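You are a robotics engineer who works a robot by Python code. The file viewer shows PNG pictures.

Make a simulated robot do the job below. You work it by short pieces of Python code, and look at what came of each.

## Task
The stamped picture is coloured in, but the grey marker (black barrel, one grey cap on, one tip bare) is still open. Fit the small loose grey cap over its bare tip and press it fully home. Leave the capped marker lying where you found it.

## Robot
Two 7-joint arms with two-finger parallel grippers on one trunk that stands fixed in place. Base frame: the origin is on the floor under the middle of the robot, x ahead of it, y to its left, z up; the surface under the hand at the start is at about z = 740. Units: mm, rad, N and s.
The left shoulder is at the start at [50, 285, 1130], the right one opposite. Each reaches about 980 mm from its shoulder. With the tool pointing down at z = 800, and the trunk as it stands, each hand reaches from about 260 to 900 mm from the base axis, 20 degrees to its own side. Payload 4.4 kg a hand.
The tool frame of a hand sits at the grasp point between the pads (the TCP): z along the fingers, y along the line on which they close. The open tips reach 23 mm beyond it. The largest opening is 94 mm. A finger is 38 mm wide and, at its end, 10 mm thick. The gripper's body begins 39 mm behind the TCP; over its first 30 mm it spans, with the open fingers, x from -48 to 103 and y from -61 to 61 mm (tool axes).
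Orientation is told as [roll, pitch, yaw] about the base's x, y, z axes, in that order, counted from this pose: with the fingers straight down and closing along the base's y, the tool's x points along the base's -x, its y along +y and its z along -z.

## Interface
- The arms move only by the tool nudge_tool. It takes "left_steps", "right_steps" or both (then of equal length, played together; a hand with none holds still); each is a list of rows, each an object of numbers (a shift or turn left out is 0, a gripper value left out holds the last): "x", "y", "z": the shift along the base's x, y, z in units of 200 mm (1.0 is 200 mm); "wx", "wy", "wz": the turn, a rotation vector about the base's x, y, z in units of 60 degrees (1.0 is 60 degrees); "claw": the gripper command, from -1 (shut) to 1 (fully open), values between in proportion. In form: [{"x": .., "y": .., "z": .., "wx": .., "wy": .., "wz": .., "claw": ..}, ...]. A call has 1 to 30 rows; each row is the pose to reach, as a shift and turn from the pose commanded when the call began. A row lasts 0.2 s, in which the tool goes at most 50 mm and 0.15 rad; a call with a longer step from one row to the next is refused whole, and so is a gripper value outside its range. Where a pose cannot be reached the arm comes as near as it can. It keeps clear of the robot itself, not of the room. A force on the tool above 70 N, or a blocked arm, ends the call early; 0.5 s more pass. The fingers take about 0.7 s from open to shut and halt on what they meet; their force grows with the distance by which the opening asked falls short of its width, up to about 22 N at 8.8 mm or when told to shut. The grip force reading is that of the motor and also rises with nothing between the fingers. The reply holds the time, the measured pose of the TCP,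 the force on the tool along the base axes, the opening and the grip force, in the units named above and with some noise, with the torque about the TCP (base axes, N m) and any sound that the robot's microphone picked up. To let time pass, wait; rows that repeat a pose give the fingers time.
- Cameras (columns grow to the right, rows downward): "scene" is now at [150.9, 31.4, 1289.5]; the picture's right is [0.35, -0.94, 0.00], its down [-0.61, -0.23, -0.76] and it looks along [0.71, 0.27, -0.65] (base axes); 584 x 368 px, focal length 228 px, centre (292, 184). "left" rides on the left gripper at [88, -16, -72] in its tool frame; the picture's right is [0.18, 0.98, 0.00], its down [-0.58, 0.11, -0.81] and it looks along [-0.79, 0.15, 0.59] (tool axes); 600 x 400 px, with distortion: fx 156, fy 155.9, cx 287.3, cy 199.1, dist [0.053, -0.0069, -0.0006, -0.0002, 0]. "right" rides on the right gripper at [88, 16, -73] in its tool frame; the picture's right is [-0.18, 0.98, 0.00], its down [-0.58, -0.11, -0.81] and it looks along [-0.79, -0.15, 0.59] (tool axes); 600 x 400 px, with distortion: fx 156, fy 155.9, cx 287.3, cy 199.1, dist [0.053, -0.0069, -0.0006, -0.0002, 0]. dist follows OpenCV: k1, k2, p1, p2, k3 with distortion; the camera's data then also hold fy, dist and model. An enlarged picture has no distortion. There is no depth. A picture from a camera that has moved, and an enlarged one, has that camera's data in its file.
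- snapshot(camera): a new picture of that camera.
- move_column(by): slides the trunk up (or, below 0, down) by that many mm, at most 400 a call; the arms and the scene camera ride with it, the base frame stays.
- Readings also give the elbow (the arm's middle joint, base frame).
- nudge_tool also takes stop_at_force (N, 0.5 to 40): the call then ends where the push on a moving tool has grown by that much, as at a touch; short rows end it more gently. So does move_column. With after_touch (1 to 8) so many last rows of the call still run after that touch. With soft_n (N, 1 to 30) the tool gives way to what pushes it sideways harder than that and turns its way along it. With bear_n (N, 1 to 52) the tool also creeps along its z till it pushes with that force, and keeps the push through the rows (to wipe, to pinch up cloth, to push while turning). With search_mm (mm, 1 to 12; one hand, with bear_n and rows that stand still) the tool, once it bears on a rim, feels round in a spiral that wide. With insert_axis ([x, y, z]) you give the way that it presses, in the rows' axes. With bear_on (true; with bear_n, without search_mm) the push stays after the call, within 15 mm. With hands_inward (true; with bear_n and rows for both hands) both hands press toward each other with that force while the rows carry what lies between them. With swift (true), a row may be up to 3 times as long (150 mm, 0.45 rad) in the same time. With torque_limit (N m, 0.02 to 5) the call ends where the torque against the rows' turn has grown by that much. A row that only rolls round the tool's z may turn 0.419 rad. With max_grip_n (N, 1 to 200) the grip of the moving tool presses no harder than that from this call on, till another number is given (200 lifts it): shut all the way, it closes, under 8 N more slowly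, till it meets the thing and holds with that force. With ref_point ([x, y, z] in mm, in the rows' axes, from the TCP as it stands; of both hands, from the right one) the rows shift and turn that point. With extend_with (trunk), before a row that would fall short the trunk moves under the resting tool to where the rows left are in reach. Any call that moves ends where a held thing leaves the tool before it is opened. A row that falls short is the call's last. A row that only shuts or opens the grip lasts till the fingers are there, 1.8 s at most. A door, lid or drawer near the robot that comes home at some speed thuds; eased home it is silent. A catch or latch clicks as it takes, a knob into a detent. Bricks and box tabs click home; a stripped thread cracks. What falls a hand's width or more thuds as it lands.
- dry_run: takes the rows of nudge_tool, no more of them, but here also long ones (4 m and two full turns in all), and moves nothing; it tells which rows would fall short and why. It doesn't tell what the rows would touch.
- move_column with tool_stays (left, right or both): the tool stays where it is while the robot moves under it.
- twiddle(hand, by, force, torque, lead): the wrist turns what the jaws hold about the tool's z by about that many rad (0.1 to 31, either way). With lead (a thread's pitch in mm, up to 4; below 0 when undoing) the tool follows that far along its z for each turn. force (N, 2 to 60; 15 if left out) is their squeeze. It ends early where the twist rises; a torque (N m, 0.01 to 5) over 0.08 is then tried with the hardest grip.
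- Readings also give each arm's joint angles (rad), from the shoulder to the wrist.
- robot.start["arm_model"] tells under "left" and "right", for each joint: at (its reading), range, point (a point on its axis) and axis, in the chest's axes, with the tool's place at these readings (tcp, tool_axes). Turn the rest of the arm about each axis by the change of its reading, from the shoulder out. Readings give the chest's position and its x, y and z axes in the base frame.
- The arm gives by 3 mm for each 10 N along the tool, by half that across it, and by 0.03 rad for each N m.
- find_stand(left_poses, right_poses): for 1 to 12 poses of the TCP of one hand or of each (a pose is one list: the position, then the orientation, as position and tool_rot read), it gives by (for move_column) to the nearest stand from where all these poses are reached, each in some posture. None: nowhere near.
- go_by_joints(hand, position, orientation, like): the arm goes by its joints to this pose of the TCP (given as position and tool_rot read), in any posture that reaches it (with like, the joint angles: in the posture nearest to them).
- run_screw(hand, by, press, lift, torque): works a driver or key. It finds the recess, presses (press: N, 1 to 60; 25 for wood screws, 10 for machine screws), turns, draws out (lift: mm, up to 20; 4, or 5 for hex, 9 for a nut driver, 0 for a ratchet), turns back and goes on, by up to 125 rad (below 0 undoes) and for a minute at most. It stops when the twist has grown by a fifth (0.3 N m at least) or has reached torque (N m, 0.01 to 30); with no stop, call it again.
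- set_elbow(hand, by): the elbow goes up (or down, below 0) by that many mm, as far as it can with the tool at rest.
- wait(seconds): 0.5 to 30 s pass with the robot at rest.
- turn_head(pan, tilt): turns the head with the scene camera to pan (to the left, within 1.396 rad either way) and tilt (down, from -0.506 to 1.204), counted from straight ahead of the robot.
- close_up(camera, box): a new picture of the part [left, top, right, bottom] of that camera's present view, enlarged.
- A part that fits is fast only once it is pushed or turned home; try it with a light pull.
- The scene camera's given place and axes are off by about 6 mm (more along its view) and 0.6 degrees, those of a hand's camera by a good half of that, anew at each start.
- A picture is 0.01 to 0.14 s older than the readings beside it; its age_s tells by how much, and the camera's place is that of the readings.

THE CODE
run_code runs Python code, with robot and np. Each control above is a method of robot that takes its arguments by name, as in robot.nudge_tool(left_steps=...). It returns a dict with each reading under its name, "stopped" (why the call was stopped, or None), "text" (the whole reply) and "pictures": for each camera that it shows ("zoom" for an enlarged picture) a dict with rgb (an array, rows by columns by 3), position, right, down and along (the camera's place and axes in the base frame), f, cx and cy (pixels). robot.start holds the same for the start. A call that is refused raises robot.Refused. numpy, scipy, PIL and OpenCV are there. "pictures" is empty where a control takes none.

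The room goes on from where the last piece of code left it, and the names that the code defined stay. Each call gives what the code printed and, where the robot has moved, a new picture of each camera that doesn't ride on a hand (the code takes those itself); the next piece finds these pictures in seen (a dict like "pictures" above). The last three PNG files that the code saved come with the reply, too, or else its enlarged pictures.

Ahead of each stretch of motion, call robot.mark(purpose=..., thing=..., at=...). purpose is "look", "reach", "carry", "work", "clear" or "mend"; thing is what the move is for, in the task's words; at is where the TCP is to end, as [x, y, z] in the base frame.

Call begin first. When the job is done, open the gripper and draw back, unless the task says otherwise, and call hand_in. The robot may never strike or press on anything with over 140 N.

Request:
begin()

```text
The code runs in /workdir/runs/start0.
clock: 0.0
left_position: [395.9, 383.2, 1010.9]
left_tool_rot: [0.0, -0.001, 0.001]
left_force: [-0.2, 0.0, 1.4]
left_wrist_torque: [0.03, -0.02, -0.02]
left_gripper_width: 93.9
left_finger_force: 0.1
left_joint angles: [-0.335, 2.075, 0.274, 2.328, -1.276, 1.18, -2.288]
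left_elbow: [139.2, 651.2, 1322.0]
right_position: [584.3, -81.6, 1029.7]
right_tool_rot: [0.0, 0.001, 0.0]
right_force: [0.9, -0.2, -0.1]
right_wrist_torque: [0.0, 0.01, -0.01]
right_gripper_width: 94.2
right_finger_force: 0.0
right_joint angles: [1.562, 0.449, -1.408, 1.689, -1.56, 1.728, -1.899]
right_elbow: [435.6, -449.4, 1132.0]
trunk travel left (down, up): [-209.0, 354.0]
chest position: [-0.5, 0.6, 1128.6]
chest axes: [[1.0, 0.0, 0.0], [0.0, 1.0, 0.0], [0.0, 0.0, 1.0]]
head pan, tilt: [0.36, 0.705]
at 0 s; pictures: scene
```

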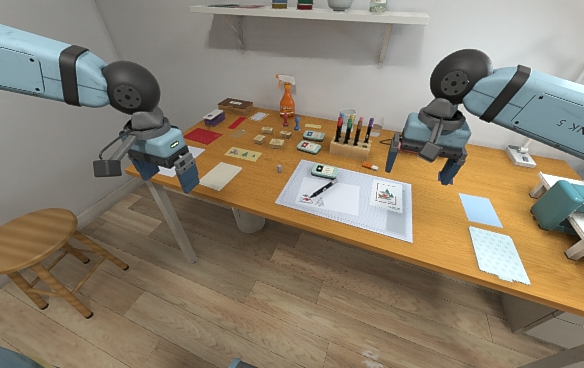

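```python
from PIL import Image
import cv2
print(robot.start.keys())
def save(p,name):
    Image.fromarray(np.asarray(p['rgb']).astype('uint8')).save(name)
r=robot.close_up(camera='scene',box=[260,140,400,228]); z1=r['pictures']['zoom']; save(z1,'z1.png')
print({k:v for k,v in z1.items() if k!='rgb'}, z1['rgb'].shape)
r=robot.snapshot(camera='left'); save(r['pictures']['left'],'l.png'); pl0=r['pictures']['left']
r=robot.snapshot(camera='right'); save(r['pictures']['right'],'r.png'); pr0=r['pictures']['right']
print(r['text'])
```

```text
dict_keys(['stopped', 'text', 'clock', 'left_position', 'left_tool_rot', 'left_force', 'left_wrist_torque', 'left_gripper_width', 'left_finger_force', 'left_joint angles', 'left_elbow', 'right_position', 'right_tool_rot', 'right_force', 'right_wrist_torque', 'right_gripper_width', 'right_finger_force', 'right_joint angles', 'right_elbow', 'trunk travel left (down, up)', 'chest position', 'chest axes', 'head pan, tilt', 'pictures', 'arm_model'])
{'position': array([ 150.9,   31.4, 1289.5]), 'right': array([ 0.3519, -0.936 ,  0.    ]), 'down': array([-0.6065, -0.228 , -0.7617]), 'along': array([ 0.713 ,  0.2681, -0.6479]), 'f': 948.9, 'cx': 133.5, 'cy': 184.0, 'age_s': 0.103} (368, 584, 3)
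taken
at 0 s; pictures: z1.png, l.png, r.png
```

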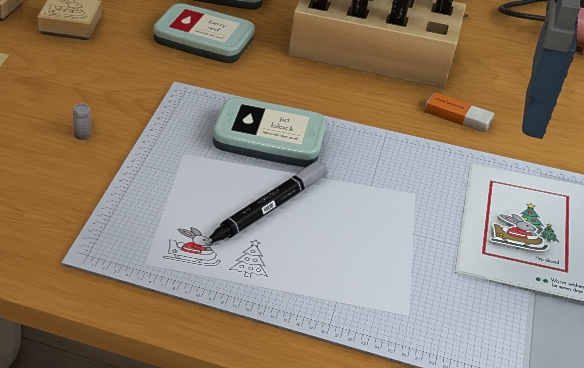

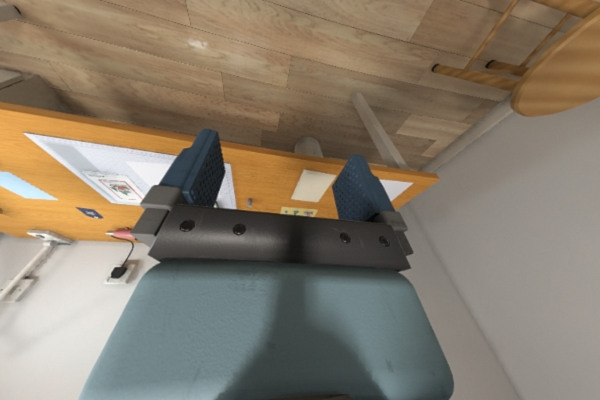

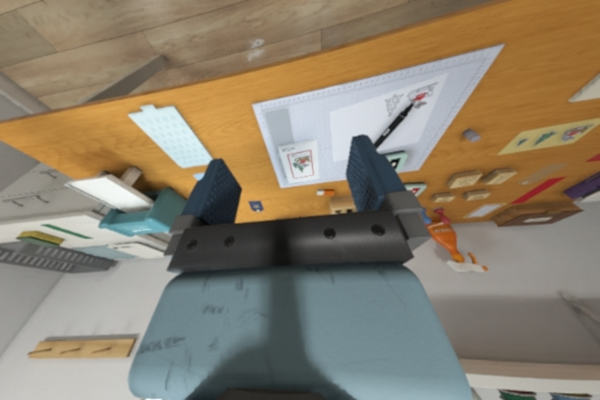

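```python
def up(p,name,s=2):
    im=Image.fromarray(np.asarray(p['rgb']).astype('uint8')); im.resize((int(im.width*s),int(im.height*s)),Image.BICUBIC).save(name)
def zoom(cam,box,name,s=2):
    r=robot.close_up(camera=cam,box=box); z=r['pictures']['zoom']; up(z,name,s); return z
zc=zoom('scene',[260,156,300,181],'z1.png')
zm=zoom('scene',[298,173,348,205],'z2.png')
zr=zoom('right',[441,115,501,155],'z3.png')
for z in (zc,zm,zr): print({k:v for k,v in z.items() if k!='rgb'}, z['rgb'].shape)
print({k:v for k,v in pr0.items() if k!='rgb'})
```

```text
{'position': array([ 150.9,   31.4, 1289.5]), 'right': array([ 0.3519, -0.936 ,  0.    ]), 'down': array([-0.6065, -0.228 , -0.7617]), 'along': array([ 0.713 ,  0.2681, -0.6479]), 'f': 3321.1, 'cx': 467.2, 'cy': 410.3, 'age_s': 0.103} (368, 584, 3)
{'position': array([ 150.9,   31.4, 1289.5]), 'right': array([ 0.3519, -0.936 ,  0.    ]), 'down': array([-0.6065, -0.228 , -0.7617]), 'along': array([ 0.713 ,  0.2681, -0.6479]), 'f': 2615.9, 'cx': -64.5, 'cy': 126.5, 'age_s': 0.103} (368, 584, 3)
{'position': array([ 495.5,  -65. , 1103.6]), 'right': array([ 1.847e-01,  9.828e-01, -3.000e-04]), 'down': array([ 0.5817, -0.1091,  0.8061]), 'along': array([ 0.7922, -0.1491, -0.5918]), 'f': 1591.9, 'cx': -1464.5, 'cy': 814.9, 'age_s': 0.087} (396, 600, 3)
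{'position': array([ 495.5,  -65. , 1103.6]), 'right': array([ 1.847e-01,  9.828e-01, -3.000e-04]), 'down': array([ 0.5817, -0.1091,  0.8061]), 'along': array([ 0.7922, -0.1491, -0.5918]), 'f': 156.0, 'cx': 287.3, 'cy': 199.1, 'fy': 155.9, 'dist': array([ 0.053 , -0.0069, -0.0006, -0.0002,  0.    ]), 'model': 'radial', 'age_s': 0.087}
at 0 s; pictures: z1.png, z2.png, z3.png
```

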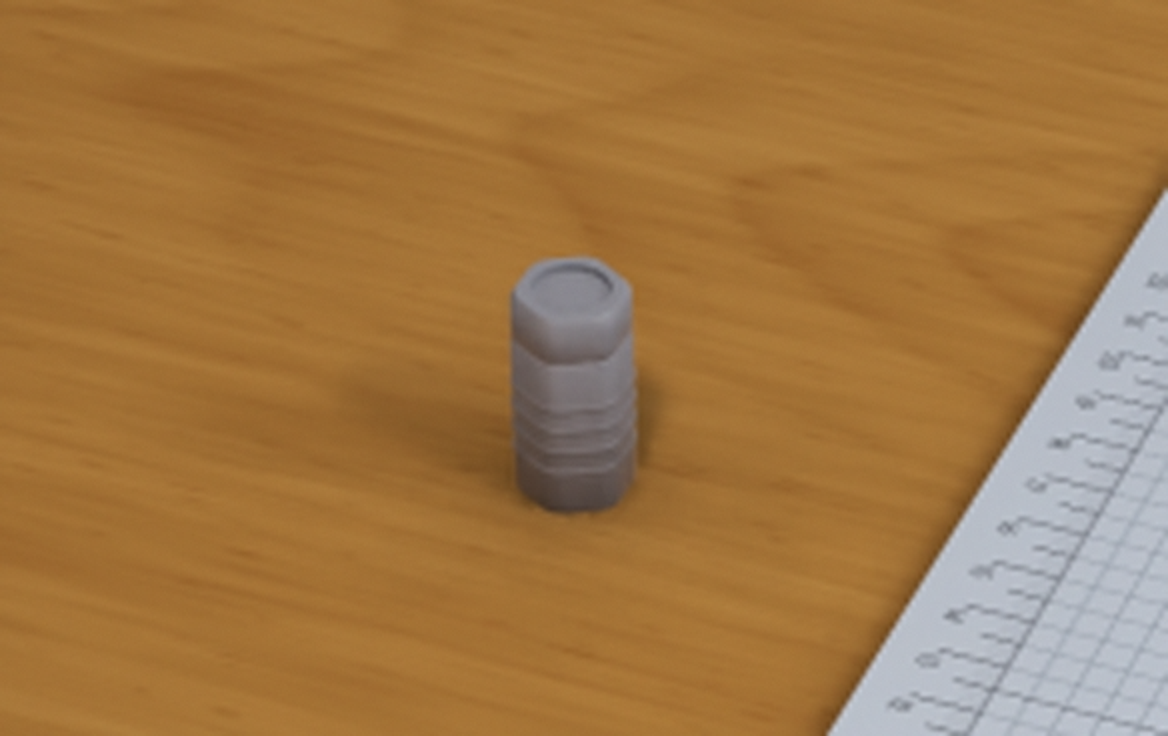

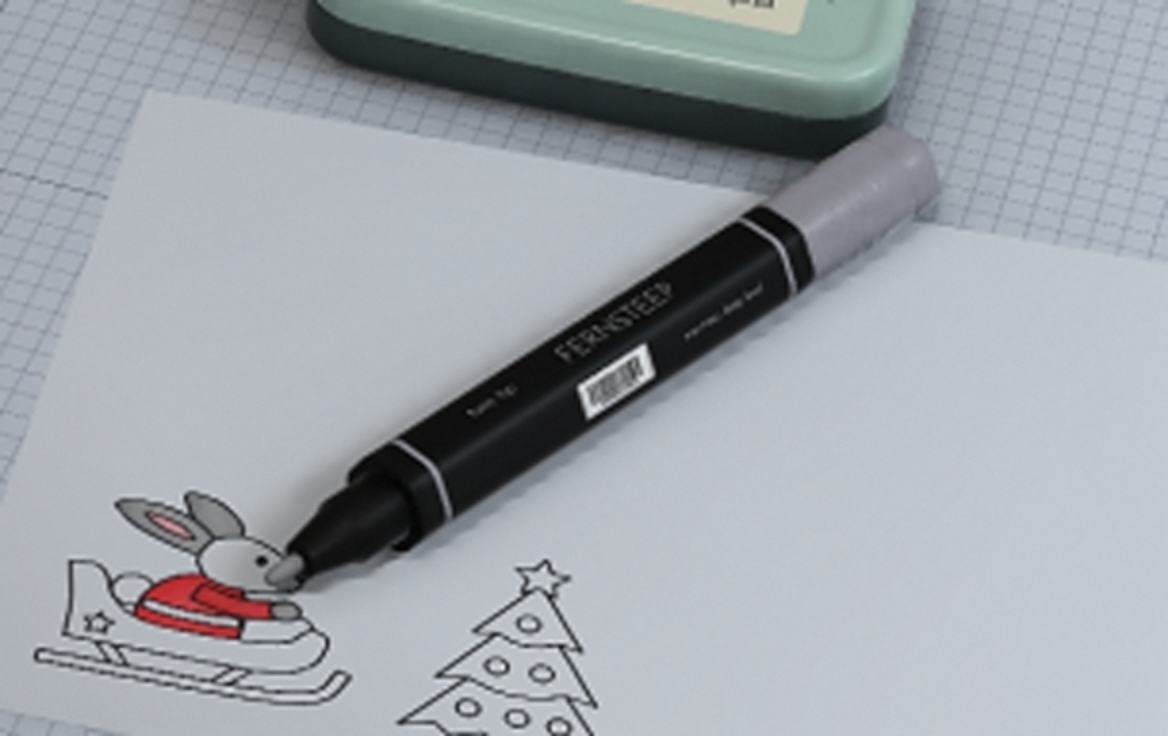

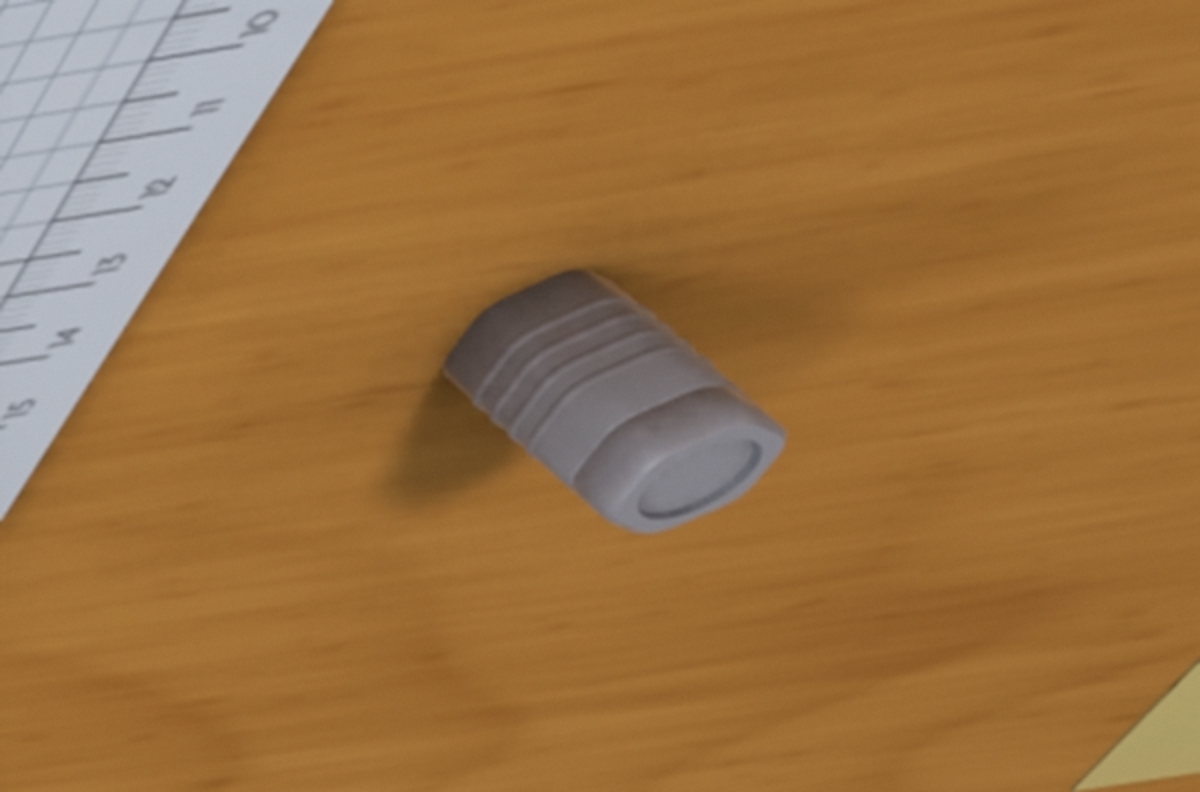

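```python
def ray(p,u,v,s=2):
    # u,v in s-times upsampled image
    u=(u+0.5)/s-0.5 if False else u/s; v=v/s
    d=np.array(p['right'])*(u-p['cx'])/p['f']+np.array(p['down'])*(v-p['cy'])/p['f']+np.array(p['along'])
    return np.array(p['position'],float), d/np.linalg.norm(d)
def onz(p,u,v,z,s=2):
    o,d=ray(p,u,v,s); return o+d*(z-o[2])/d[2]
def tri(*rays):
    A=np.zeros((3,3));b=np.zeros(3)
    for o,d in rays:
        M=np.eye(3)-np.outer(d,d);A+=M;b+=M@o
    x=np.linalg.solve(A,b)
    return x,[float(np.linalg.norm(np.cross(x-o,d))) for o,d in rays]
def proj(p,X,s=2):
    d=np.array(X,float)-np.array(p['position'])
    z=d@np.array(p['along'])
    return np.array([(d@np.array(p['right'])/z*p['f']+p['cx'])*s,(d@np.array(p['down'])/z*p['f']+p['cy'])*s])
np.set_printoptions(precision=2,suppress=True)
print(tri(ray(zc,572,287),ray(zr,699,477)))
zr2=zoom('right',[365,85,455,145],'z1.png')
zl=zoom('left',[232,190,268,214],'z2.png')
zs=zoom('scene',[240,130,350,200],'z3.png')
```

```text
(array([805.12, 328.2 , 765.75]), [5.685390544828417, 5.685390544828385])
at 0 s; pictures: z1.png, z2.png, z3.png
```

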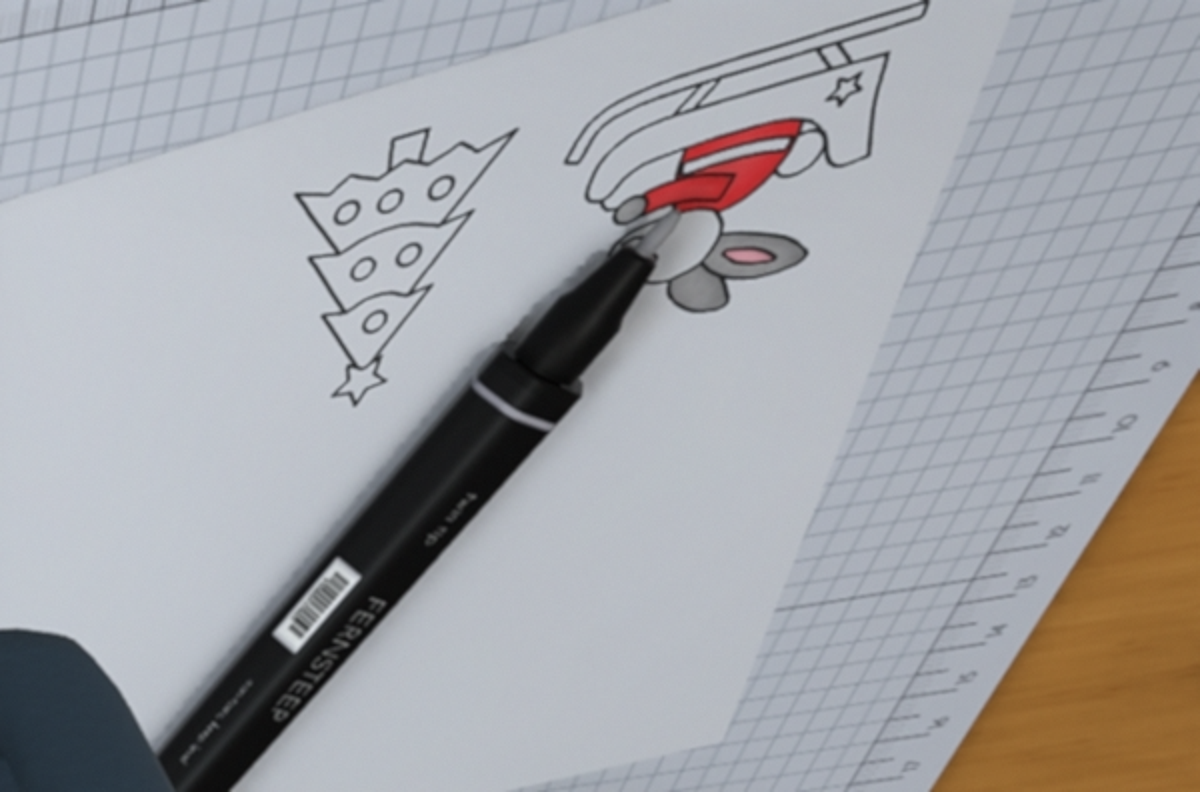

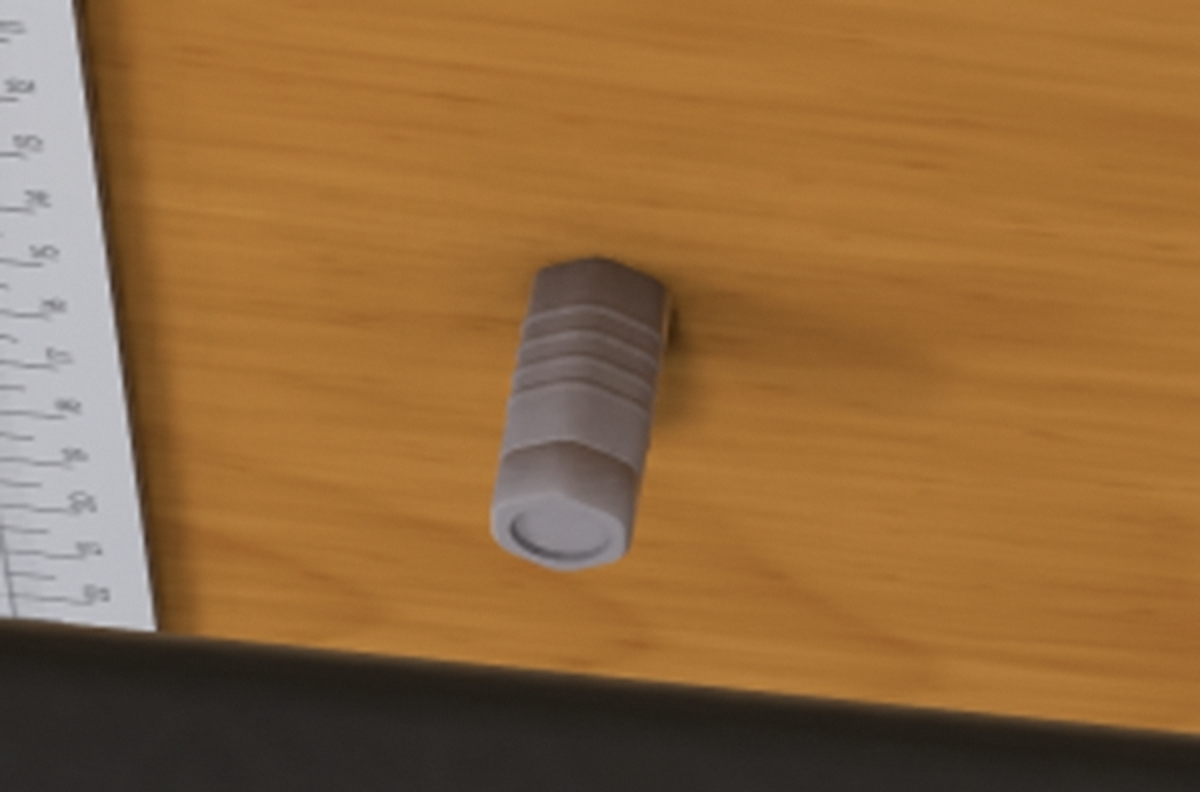

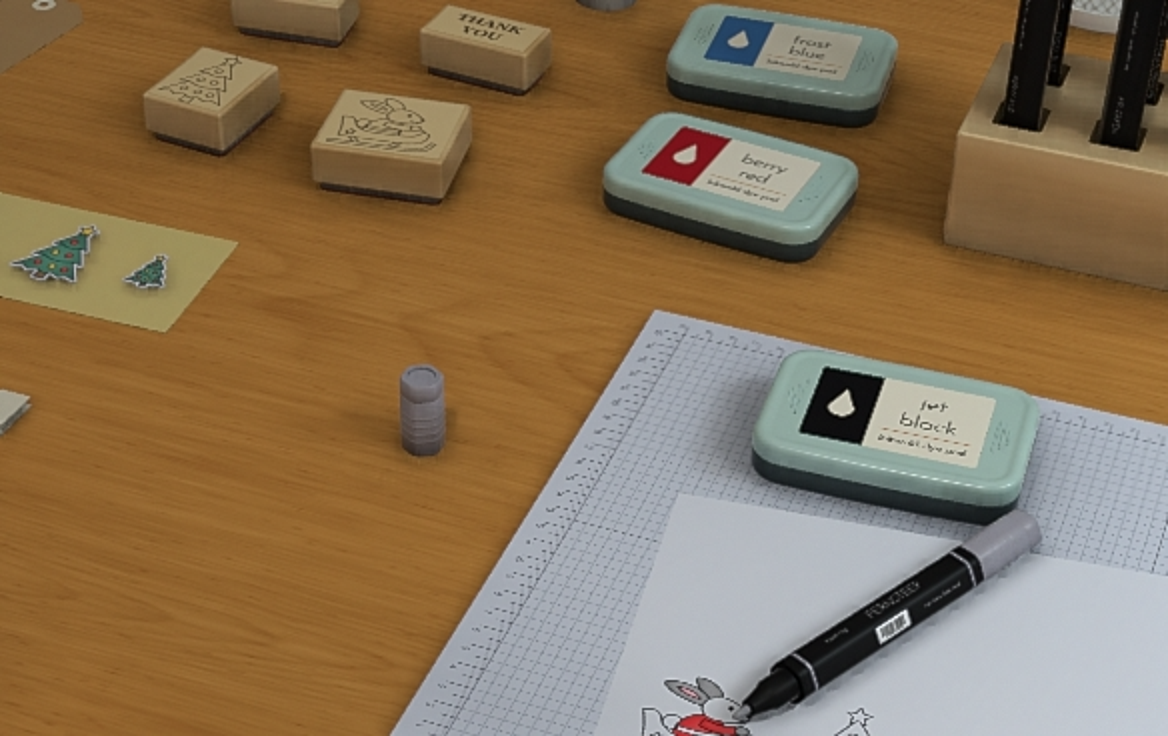

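```python
print('cap top',tri(ray(zc,572,287),ray(zr,699,477),ray(zl,561,530)))
print('cap top lr',tri(ray(zr,699,477),ray(zl,561,530)))
print('cap top ls',tri(ray(zc,572,287),ray(zl,561,530)))
print('tree star',tri(ray(zm,543,579),ray(zr2,359,380)))
print('sleigh star',tri(ray(zm,97,624),ray(zr2,844,88)))
print('barcode',tri(ray(zm,617,382),ray(zr2,317,605)))
print('tip',tri(ray(zm,268,580),ray(zr2,679,208)))
for z in (740,):
  print('scene',onz(zm,543,579,z+3),onz(zm,97,624,z+3), onz(zc,577,478,z))
  print('right',onz(zr2,359,380,z+3),onz(zr2,844,88,z+3), onz(zr,525,328,z))
  print('left',onz(zl,598,298,z))
  print('marker scene',onz(zm,268,580,z+11),onz(zm,385,502,z+11),onz(zm,785,240,z+11),onz(zm,912,160,z+11))
  print('marker right',onz(zr2,679,208,z+11),onz(zr2,543,363,z+11))
  for zz in (770,775,780):print(zz,onz(zc,572,287,zz),onz(zr,699,477,zz),onz(zl,561,530,zz))
print(robot.start['arm_model'])
```

```text
cap top (array([795.55, 320.02, 772.49]), [8.275761318248515, 4.369403353483406, 4.092022511578811])
cap top lr (array([795.13, 317.22, 769.12]), [0.03599840347127751, 0.03599840347135089])
cap top ls (array([784.81, 319.7 , 781.95]), [5.364276473415843, 5.364276473415818])
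tree star (array([719.43, 134.  , 735.  ]), [5.33965009892298, 5.339650098922832])
sleigh star (array([684.46, 193.6 , 736.46]), [5.654349958218615, 5.6543499582187])
barcode (array([755.77, 133.36, 745.32]), [4.778927542903184, 4.778927542903228])
tip (array([694.07, 170.29, 745.01]), [5.531482454740039, 5.531482454739951])
scene [717.08 136.45 743.  ] [684.38 196.07 743.  ] [805.8  329.55 740.  ]
right [710.17 124.71 743.  ] [676.61 183.24 743.  ] [793.22 314.38 740.  ]
left [791.77 317.15 740.  ]
marker scene [694.27 172.95 751.  ] [716.6 161.5 751. ] [797.75 119.05 751.  ] [824.75 104.33 751.  ]
marker right [686.24 160.88 751.  ] [708.02 149.31 751.  ]
770 [808.37 330.23 770.  ] [794.39 316.26 770.  ] [793.71 317.36 770.  ]
775 [802.04 327.35 775.  ] [789.91 310.55 775.  ] [785.94 318.14 775.  ]
780 [795.71 324.47 780.  ] [785.43 304.83 780.  ] [778.17 318.92 780.  ]
{'left': {'at': [-0.33441, 2.07537, 0.27349, 2.32809, -1.27653, 1.17984, -2.28882], 'range': [[-1.15192, 2.96706], [-0.40143, 2.56563], [-2.56563, 2.56563], [0.03491, 2.51327], [-2.86234, 2.86234], [-2.00713, 2.00713], [-3.00197, 3.00197]], 'point': [[50.0, 209.4, 0.0], [50.0, 285.0, 0.0], [70.0, 395.3, 57.5], [136.4, 650.0, 189.9], [230.1, 571.9, 146.5], [395.6, 382.5, 42.9], [395.6, 382.5, -12.1]], 'axis': [[0.0, -1.0, 0.0], [0.9446, 0.0, -0.3282], [-0.1587, -0.8754, -0.4567], [-0.0215, 0.4655, -0.8848], [-0.6084, 0.6962, 0.381], [0.753, 0.658, 0.0], [0.0, 0.0, 1.0]], 'slides': [False, False, False, False, False, False, False], 'tcp': [395.6, 382.5, -119.1], 'tool_axes': [[-1.0, -0.0001, 0.0], [-0.0001, 1.0, 0.0], [0.0, 0.0, -1.0]]}, 'right': {'at': [1.56224, 0.44855, -1.40848, 1.68983, -1.55945, 1.72823, -1.89927], 'range': [[-1.15192, 2.96706], [-0.40143, 2.56563], [-2.56563, 2.56563], [0.03491, 2.51327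], [-2.86234, 2.86234], [-2.00713, 2.00713], [-3.00197, 3.00197]], 'point': [[50.0, -209.4, 0.0], [50.0, -285.0, 0.0], [163.5, -339.6, -1.0], [437.0, -449.4, -0.1], [496.8, -336.3, 20.4], [583.7, -82.1, 63.2], [583.7, -82.1, 8.2]], 'axis': [[0.0, -1.0, 0.0], [-0.0085, 0.0, -1.0], [0.901, -0.4337, -0.0077], [-0.0617, -0.1455, 0.9874], [0.3194, 0.9344, 0.1577], [-0.9463, 0.3234, 0.0], [0.0003, 0.0008, -1.0]], 'slides': [False, False, False, False, False, False, False], 'tcp': [583.7, -82.0, -98.8], 'tool_axes': [[-1.0, 0.0008, -0.0003], [0.0008, 1.0, 0.0008], [0.0003, 0.0008, -1.0]]}}
at 0 s; pictures: none, as the robot has not moved
```

```python
from scipy.spatial.transform import Rotation as Rot
R0=np.diag([-1.,1.,-1.])
def rpy2R(r): return Rot.from_euler('xyz',r).as_matrix()@R0
def R2rpy(R): return Rot.from_matrix(R@R0.T).as_euler('xyz')
yaw=np.radians(-27.7); ax=np.array([np.cos(yaw),np.sin(yaw),0])
sh=np.array([710,151,748.])
for s in (25,35,45,55):
    p=sh+ax*s+[0,0,17]
    r=robot.find_stand(right_poses=[list(p)+[0,0,yaw],list(p+[0,0,60])+[0,0,yaw]],left_poses=[[795,317,770,0,0,0]])
    print(s,p,r['text'])
zf=zoom('scene',[85,100,235,200],'z1.png')
zf2=zoom('scene',[365,100,505,190],'z2.png')
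```

```text
25 [732.13 139.38 765.  ] by: None
35 [740.99 134.73 765.  ] by: None
45 [749.84 130.08 765.  ] by: None
55 [758.7  125.43 765.  ] by: None
at 0 s; pictures: scene, z1.png, z2.png
```

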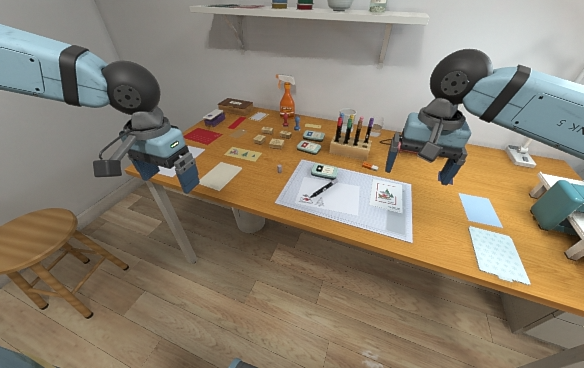

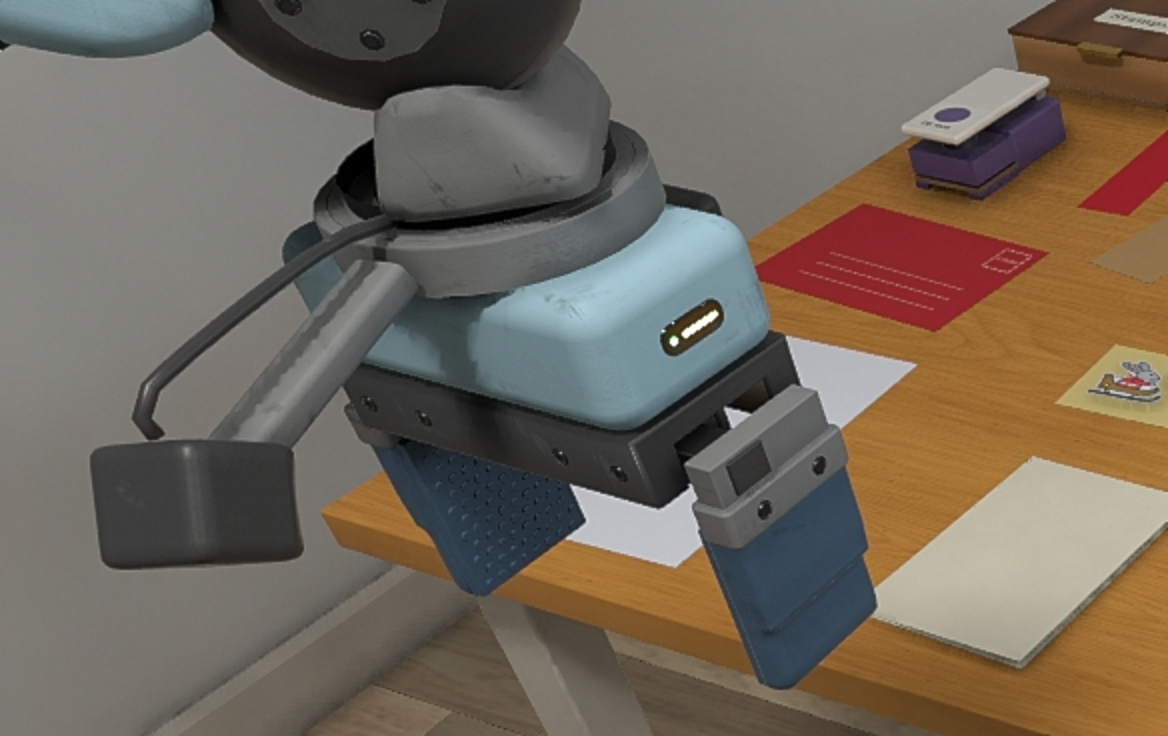

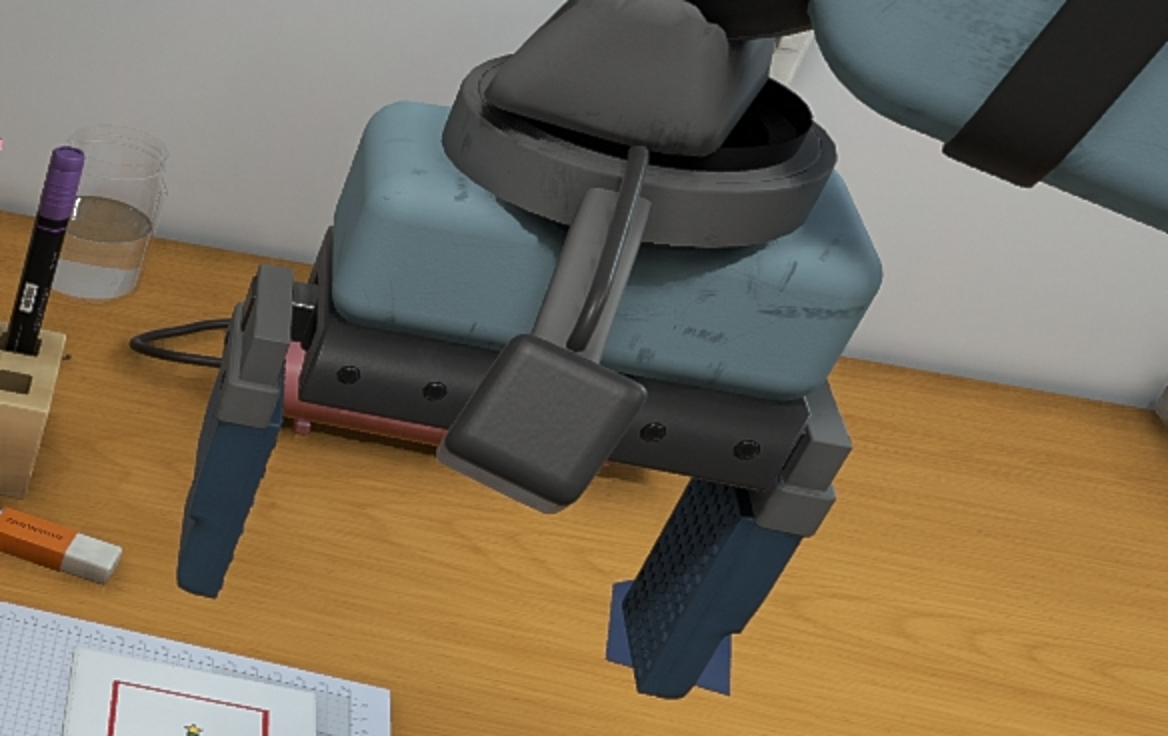

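```python
AM=robot.start['arm_model']
def fk(hand,q,chest=np.array([0,0,1130.])):
    m=AM[hand]; R=np.eye(3); t=np.zeros(3); pts=[]
    for i in range(7):
        a=np.array(m['axis'][i]); a=a/np.linalg.norm(a); p=np.array(m['point'][i])
        pts.append(R@p+t+chest)
        Ri=Rot.from_rotvec(a*(q[i]-m['at'][i])).as_matrix()
        t=R@(p-Ri@p)+t; R=R@Ri
    return R@np.array(m['tcp'])+t+chest, R@np.array(m['tool_axes']).T, pts
for e in (0.035,0.1,0.2,0.3,0.4,0.6):
    q=list(AM['right']['at']); q[3]=e
    p,R,pts=fk('right',q); print(e,np.linalg.norm(pts[5]-pts[1]))
def Rg(yaw,roll=0,pitch=0):
    return Rot.from_euler('xyz',[roll,pitch,yaw]).as_matrix()@R0
for s in (20,30,45):
  for roll in (0,5,10,15):
    for pitch in (0,-10,-20):
        p=sh+ax*s+[0,0,0]
        R=Rg(yaw,np.radians(roll),np.radians(pitch)); p=p-R[:,2]*17
        w=p-162*R[:,2]
        r=robot.find_stand(right_poses=[list(p)+list(R2rpy(R))])
        print(s,roll,pitch,w,round(np.linalg.norm((w-[50,-285,0])[:2])),r['text'])
print(robot.find_stand(left_poses=[[795,317,770,0,0,0]])['text'])
print(robot.find_stand(left_poses=[[750,130,765,0,0,yaw]])['text'])
```

```text
0.035 820.6162752481961
0.1 821.0169522446578
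0.2 819.9413132536819
0.3 816.8174622444591
0.4 811.653221225973
0.6 795.2603732427189
20 0 0 [727.71 141.7  927.  ] 801 by: None
20 0 -10 [700.19 156.15 924.28] 786 by: None
20 0 -20 [673.5  170.16 916.2 ] 772 by: -200.0
20 5 0 [720.46 127.89 926.32] 787 by: None
20 5 -10 [693.04 142.28 923.61] 772 by: -200.0
20 5 -20 [666.46 156.24 915.56] 758 by: -200.0
20 10 0 [713.26 114.18 924.28] 774 by: -200.0
20 10 -10 [686.16 128.41 921.6 ] 759 by: -200.0
20 10 -20 [659.88 142.21 913.65] 745 by: -200.0
20 15 0 [706.17 100.68 920.9 ] 761 by: -200.0
20 15 -10 [679.59 114.64 918.27] 746 by: -200.0
20 15 -20 [653.81 128.17 910.47] 732 by: -200.0
30 0 0 [736.56 137.05 927.  ] 806 by: None
30 0 -10 [709.04 151.5  924.28] 790 by: None
30 0 -20 [682.36 165.51 916.2 ] 776 by: -200.0
30 5 0 [729.31 123.24 926.32] 793 by: None
30 5 -10 [701.89 137.64 923.61] 777 by: -200.0
30 5 -20 [675.31 151.59 915.56] 763 by: -200.0
30 10 0 [722.11 109.53 924.28] 779 by: -200.0
30 10 -10 [695.01 123.76 921.6 ] 764 by: -200.0
30 10 -20 [668.73 137.56 913.65] 749 by: -200.0
30 15 0 [715.03  96.04 920.9 ] 766 by: -200.0
30 15 -10 [688.44 109.99 918.27] 751 by: -200.0
30 15 -20 [662.67 123.52 910.47] 736 by: -200.0
45 0 0 [749.84 130.08 927.  ] 814 by: None
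45 0 -10 [722.32 144.53 924.28] 798 by: None
45 0 -20 [695.64 158.54 916.2 ] 783 by: None
45 5 0 [742.59 116.27 926.32] 800 by: None
45 5 -10 [715.17 130.66 923.61] 784 by: None
45 5 -20 [688.59 144.62 915.56] 770 by: -200.0
45 10 0 [735.39 102.56 924.28] 787 by: None
45 10 -10 [708.29 116.79 921.6 ] 771 by: -200.0
45 10 -20 [682.01 130.59 913.65] 756 by: -200.0
45 15 0 [728.31  89.06 920.9 ] 775 by: -200.0
45 15 -10 [701.72 103.02 918.27] 758 by: -200.0
45 15 -20 [675.95 116.55 910.47] 744 by: -200.0
by: -100.0
by: -200.0
at 0 s; pictures: scene
```

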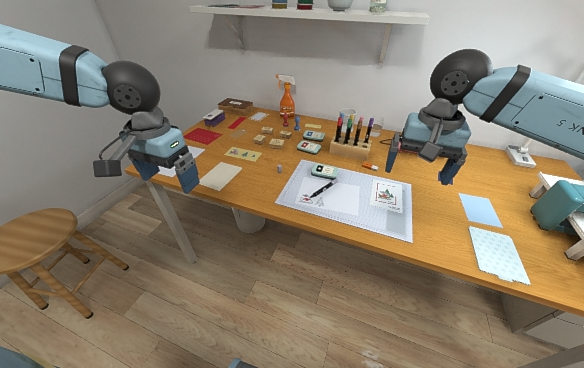

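```python
cmd={'left':[np.array([395.6,382.5,1010.9]),R0.copy()],'right':[np.array([583.7,-82.0,1031.]),R0.copy()]}
def row(p0,Ra,p,R,claw=None):
    d=(np.array(p)-p0)/200; w=Rot.from_matrix(R@Ra.T).as_rotvec()/np.radians(60)
    o=dict(x=float(d[0]),y=float(d[1]),z=float(d[2]),wx=float(w[0]),wy=float(w[1]),wz=float(w[2]))
    if claw is not None:o['claw']=float(claw)
    return o
for s,roll,pitch in [(20,0,0),(30,0,0),(45,0,0),(30,5,0),(45,5,0),(45,8,0),(45,10,0),(45,0,-10),(45,0,-20)]:
    p=sh+ax*s+[0,0,200]
    R=Rg(yaw,np.radians(roll),np.radians(pitch)); p=p-R[:,2]*17
    r=robot.dry_run(right_steps=[row(*cmd['right'],p,R)])
    print(s,roll,pitch,r['text'])
print(robot.dry_run(left_steps=[row(*cmd['left'],[795,317,770],R0)])['text'])
```

```text
20 0 0 every row is in reach
30 0 0 every row is in reach
45 0 0 every row is in reach
30 5 0 every row is in reach
45 5 0 every row is in reach
45 8 0 every row is in reach
45 10 0 every row is in reach
45 0 -10 every row is in reach
45 0 -20 every row is in reach
left hand would fall short: row 1 (row 1: joint 1, 2 at its end (1 is at the shoulder); short by 163.0 mm and 0.0 rad; another posture of the arm reaches the last pose; with extend_with the robot looks for a place from which the rows are in reach)
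at 0 s; pictures: scene
```

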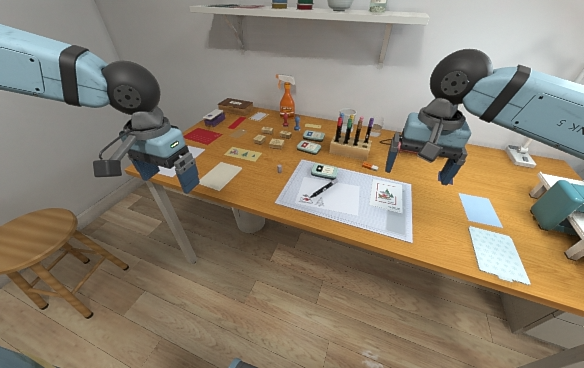

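```python
from scipy.optimize import least_squares
def ik(hand,p,R,q0,chest,elbow_dz=None):
    rg=np.array(AM[hand]['range']); q0=np.clip(q0,rg[:,0]+1e-3,rg[:,1]-1e-3)
    def f(q):
        pp,RR,pts=fk(hand,q,chest)
        e=list(pp-p)+list(200*Rot.from_matrix(RR@R.T).as_rotvec())+list(0.05*(q-q0))
        if elbow_dz is not None: e.append(0.05*(pts[3][2]-chest[2]-elbow_dz))
        return e
    s=least_squares(f,q0,bounds=(rg[:,0],rg[:,1])); return s.x,np.linalg.norm(s.fun[:6])
ch=np.array([0,0,940.])
def assembly(head,tilt,pr):
    h=np.radians(head);t=np.radians(tilt)
    u=np.array([np.cos(h)*np.cos(t),np.sin(h)*np.cos(t),np.sin(t)])
    zR=np.array([np.cos(h)*np.sin(t),np.sin(h)*np.sin(t),-np.cos(t)])
    RR=np.c_[u,np.cross(zR,u),zR]
    RL=np.c_[np.cross(zR,-u),zR,-u]
    return np.array(pr,float),RR,np.array(pr)+17*zR+105*u,RL
qs=np.array(robot.start['left_joint angles'])
for seed in ([1.5,.45,1.4,1,-1.5,1.5,-1.5],[1.5,.45,-1.4,1,1.5,1.5,-1.5],[1.5,.45,-1.4,1,-1.5,1.5,-1.5]):
    q,e=ik('left',np.array([790,317,840.]),Rg(np.radians(-4)),np.array(seed),ch,60)
    print(q,e,fk('left',q,ch)[2][3])
    if e<1 and fk('left',q,ch)[2][3][1]>400: qL=q
print('path')
for t in np.linspace(0,1,9):
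    p,R,pts=fk('left',qs+(qL-qs)*t); print(p,R[:,2],pts[3])
qR=np.array(robot.start['right_joint angles'])
for head,tilt,pr in [(120,35,[700,90,830]),(120,45,[700,90,830]),(105,45,[700,90,830]),(135,40,[690,80,830])]:
    a=assembly(head,tilt,pr)
    print(head,tilt,a[2],ik('right',a[0],a[1],qR,ch,20),ik('left',a[2],a[3],qL,ch,60))
```

```text
[ 1.74  0.51 -1.76  0.97 -1.39  1.57 -2.76] 3.85454871159709e-05 [421.22 473.03 999.98]
[ 1.28 -0.06  0.2   0.76  2.86  2.01 -3.  ] 77.43651489504876 [457.52 262.17 839.21]
[ 1.74  0.51 -1.76  0.97 -1.39  1.57 -2.76] 2.244069409355702e-05 [ 421.22  473.02 1000.  ]
path
[ 395.55  382.4  1010.82] [-0. -0. -1.] [ 136.47  650.07 1319.73]
[ 430.85  469.59 1013.88] [ 0.08 -0.11 -0.99] [  79.62  684.98 1256.05]
[456.9  530.21 985.17] [ 0.12 -0.24 -0.96] [  61.34  702.79 1175.59]
[493.46 548.63 937.15] [ 0.12 -0.37 -0.92] [  84.85  702.74 1097.87]
[547.22 524.08 892.79] [ 0.07 -0.46 -0.88] [ 144.21  685.09 1041.66]
[612.02 469.61 871.79] [-0.   -0.49 -0.87] [ 225.69  651.04 1020.91]
[678.03 405.73 884.25] [-0.07 -0.42 -0.91] [ 311.    602.57 1041.79]
[738.99 351.59 934.84] [-0.08 -0.25 -0.97] [ 381.31  542.26 1101.66]
[ 790.  317. 1030.] [ 0.  0. -1.] [ 421.22  473.02 1190.  ]
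120 35 [652.12 172.93 876.3 ] (array([ 1.62,  0.04, -1.61,  0.9 , -0.93,  1.38, -1.29]), np.float64(1.877481048797579e-05)) (array([ 1.8 ,  0.87, -1.8 ,  1.82, -1.24,  0.54, -1.81]), np.float64(4.077969554616721e-05))
120 45 [656.87 164.71 892.23] (array([ 1.62,  0.05, -1.67,  0.88, -0.7 ,  1.33, -1.39]), np.float64(2.43917122682677e-05)) (array([ 1.78,  0.81, -1.68,  1.76, -1.32,  0.8 , -1.72]), np.float64(3.397698171860748e-05))
105 45 [677.67 173.33 892.23] (array([ 1.62,  0.14, -1.66,  1.05, -0.8 ,  1.1 , -1.11]), np.float64(1.6622167692260093e-05)) (array([ 1.77,  0.77, -1.7 ,  1.59, -0.99,  0.91, -2.21]), np.float64(1.9604902115253684e-05))
135 40 [625.4  144.6  884.47] (array([ 1.62,  0.  , -1.65,  0.8 , -0.78,  1.55, -1.58]), np.float64(2.8923910891270842e-05)) (array([ 1.78,  0.83, -1.71,  1.95, -1.81,  0.72, -1.07]), np.float64(6.294580642148237e-05))
at 0 s; pictures: none, as the robot has not moved
```

```python
robot.mark(purpose='reach',thing='small loose grey cap',at=[793,317,1015])
try:
    r=robot.go_by_joints(hand='left',position=[793,317,1015],orientation=[0,0,float(np.radians(-4))],like=[float(x) for x in qL])
    print(r['text'])
except robot.Refused as e: print('refused',e)
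```

```text
clock: 5.5
left_position: [793.9, 317.5, 1014.9]
left_tool_rot: [-0.002, 0.003, -0.069]
left_force: [0.5, 0.3, 0.6]
left_wrist_torque: [-0.02, -0.01, 0.01]
left_gripper_width: 93.9
left_finger_force: 0.0
left_joint angles: [1.717, 0.503, -1.758, 0.958, -1.396, 1.553, -2.768]
left_elbow: [427.8, 467.1, 1180.6]
right_position: [584.3, -81.6, 1029.7]
right_tool_rot: [0.001, 0.001, 0.0]
right_force: [0.0, 0.6, 0.3]
right_wrist_torque: [-0.01, -0.01, -0.03]
right_gripper_width: 94.2
right_finger_force: 0.1
right_joint angles: [1.562, 0.449, -1.408, 1.689, -1.559, 1.728, -1.899]
right_elbow: [435.6, -449.4, 1132.0]
trunk travel left (down, up): [-209.0, 354.0]
chest position: [-0.5, 0.5, 1128.4]
chest axes: [[1.0, 0.0, 0.0], [0.0, 1.0, 0.0001], [0.0, -0.0001, 1.0]]
head pan, tilt: [0.36, 0.705]
at 6 s; pictures: scene
```

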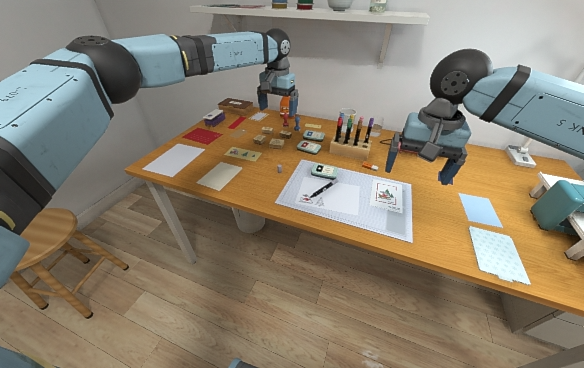

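```python
def pix(p,X):
    d=np.array(X,float)-np.array(p['position']); c=np.array([d@p['right'],d@p['down'],d@p['along']])
    x,y=c[:2]/c[2]
    if 'dist' in p:
        k1,k2,p1,p2,k3=p['dist']; r2=x*x+y*y; g=1+k1*r2+k2*r2*r2
        x,y=x*g+2*p1*x*y+p2*(r2+2*x*x), y*g+p1*(r2+2*y*y)+2*p2*x*y
    return np.array([x*p['f']+p['cx'],y*p['f']+p['cy']])
def look(cam,X,w,name):
    p=robot.snapshot(camera=cam)['pictures'][cam]; u,v=pix(p,X); H,W=p['rgb'].shape[:2]; h=w*H/W
    l=np.clip(u-w/2,0,W-w); t=np.clip(v-h/2,0,H-h)
    return zoom(cam,[int(l),int(t),int(l+w),int(t+h)],name)
a1=look('left',[795,317,755],45,'z1.png')
a2=look('left',[750,135,748],120,'z2.png')
print(a1['position'])
```

```text
[ 704.   306.9 1086.9]
at 6 s; pictures: z1.png, z2.png
```

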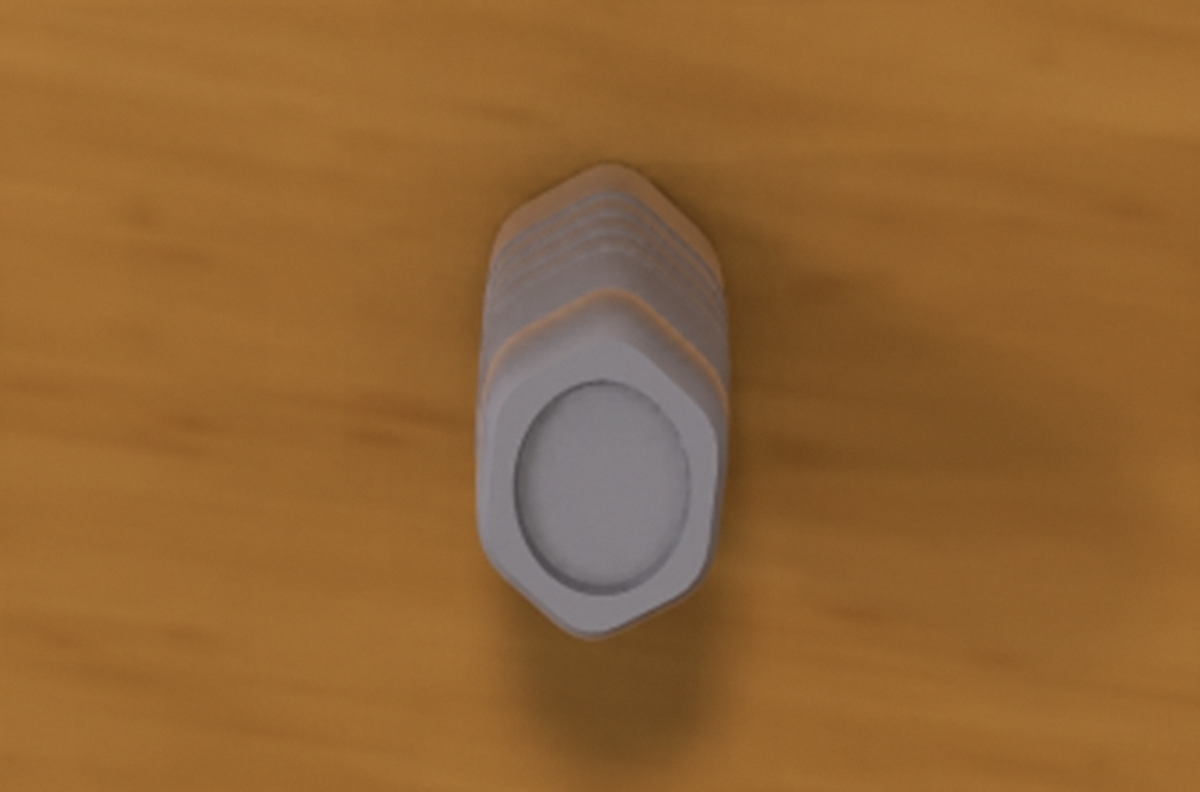

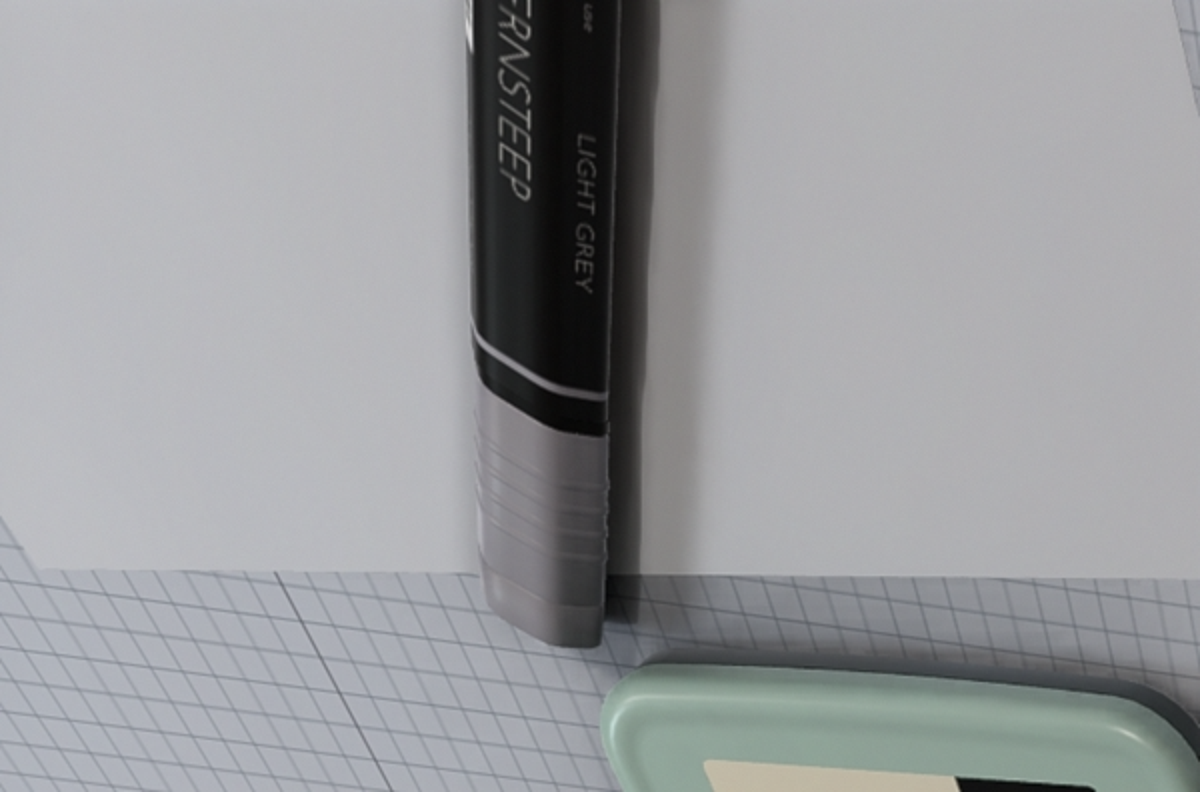

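```python
print(tri(ray(a1,603,487),ray(zr,699,477),ray(zl,561,530)))
A=onz(a1,612,338,770);B=onz(a1,591,635,770);print(A,B,np.degrees(np.arctan2(*(B-A)[1::-1])),np.linalg.norm(B-A))
print(np.linalg.norm(onz(a1,477,480,768)-onz(a1,724,490,768)))
a3=zoom('left',[140,0,290,100],'z1.png')
robot.mark(purpose='reach',thing='small loose grey cap',at=[793,317,825])
r=robot.move_column(by=-190); print(r['text'])
b1=look('left',[795,317,755],100,'z2.png')
```

```text
(array([795.02, 317.19, 769.18]), [0.06791949924707083, 0.08482092992884406, 0.043005419221178856])
[787.34 316.81 770.  ] [802.42 317.31 770.  ] 1.899775340864354 15.084428439269592
15.23492552955646
clock: 8.7
left_position: [793.2, 317.8, 825.3]
left_tool_rot: [-0.002, 0.001, -0.069]
left_force: [0.0, 0.1, 1.0]
left_wrist_torque: [0.03, -0.01, -0.02]
left_gripper_width: 93.9
left_finger_force: 0.1
left_joint angles: [1.714, 0.504, -1.747, 0.96, -1.403, 1.557, -2.766]
left_elbow: [422.6, 472.2, 990.2]
right_position: [583.4, -81.8, 842.2]
right_tool_rot: [0.001, 0.001, 0.0]
right_force: [-0.4, 0.5, 1.3]
right_wrist_torque: [-0.03, -0.02, 0.0]
right_gripper_width: 94.2
right_finger_force: 0.0
right_joint angles: [1.564, 0.449, -1.41, 1.689, -1.559, 1.728, -1.899]
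right_elbow: [437.9, -450.4, 942.5]
trunk travel left (down, up): [-19.0, 544.0]
chest position: [-0.1, 0.3, 939.9]
chest axes: [[1.0, 0.0, 0.0004], [0.0, 1.0, 0.0], [-0.0004, 0.0, 1.0]]
head pan, tilt: [0.36, 0.705]
at 9 s; pictures: scene, z1.png, z2.png
```

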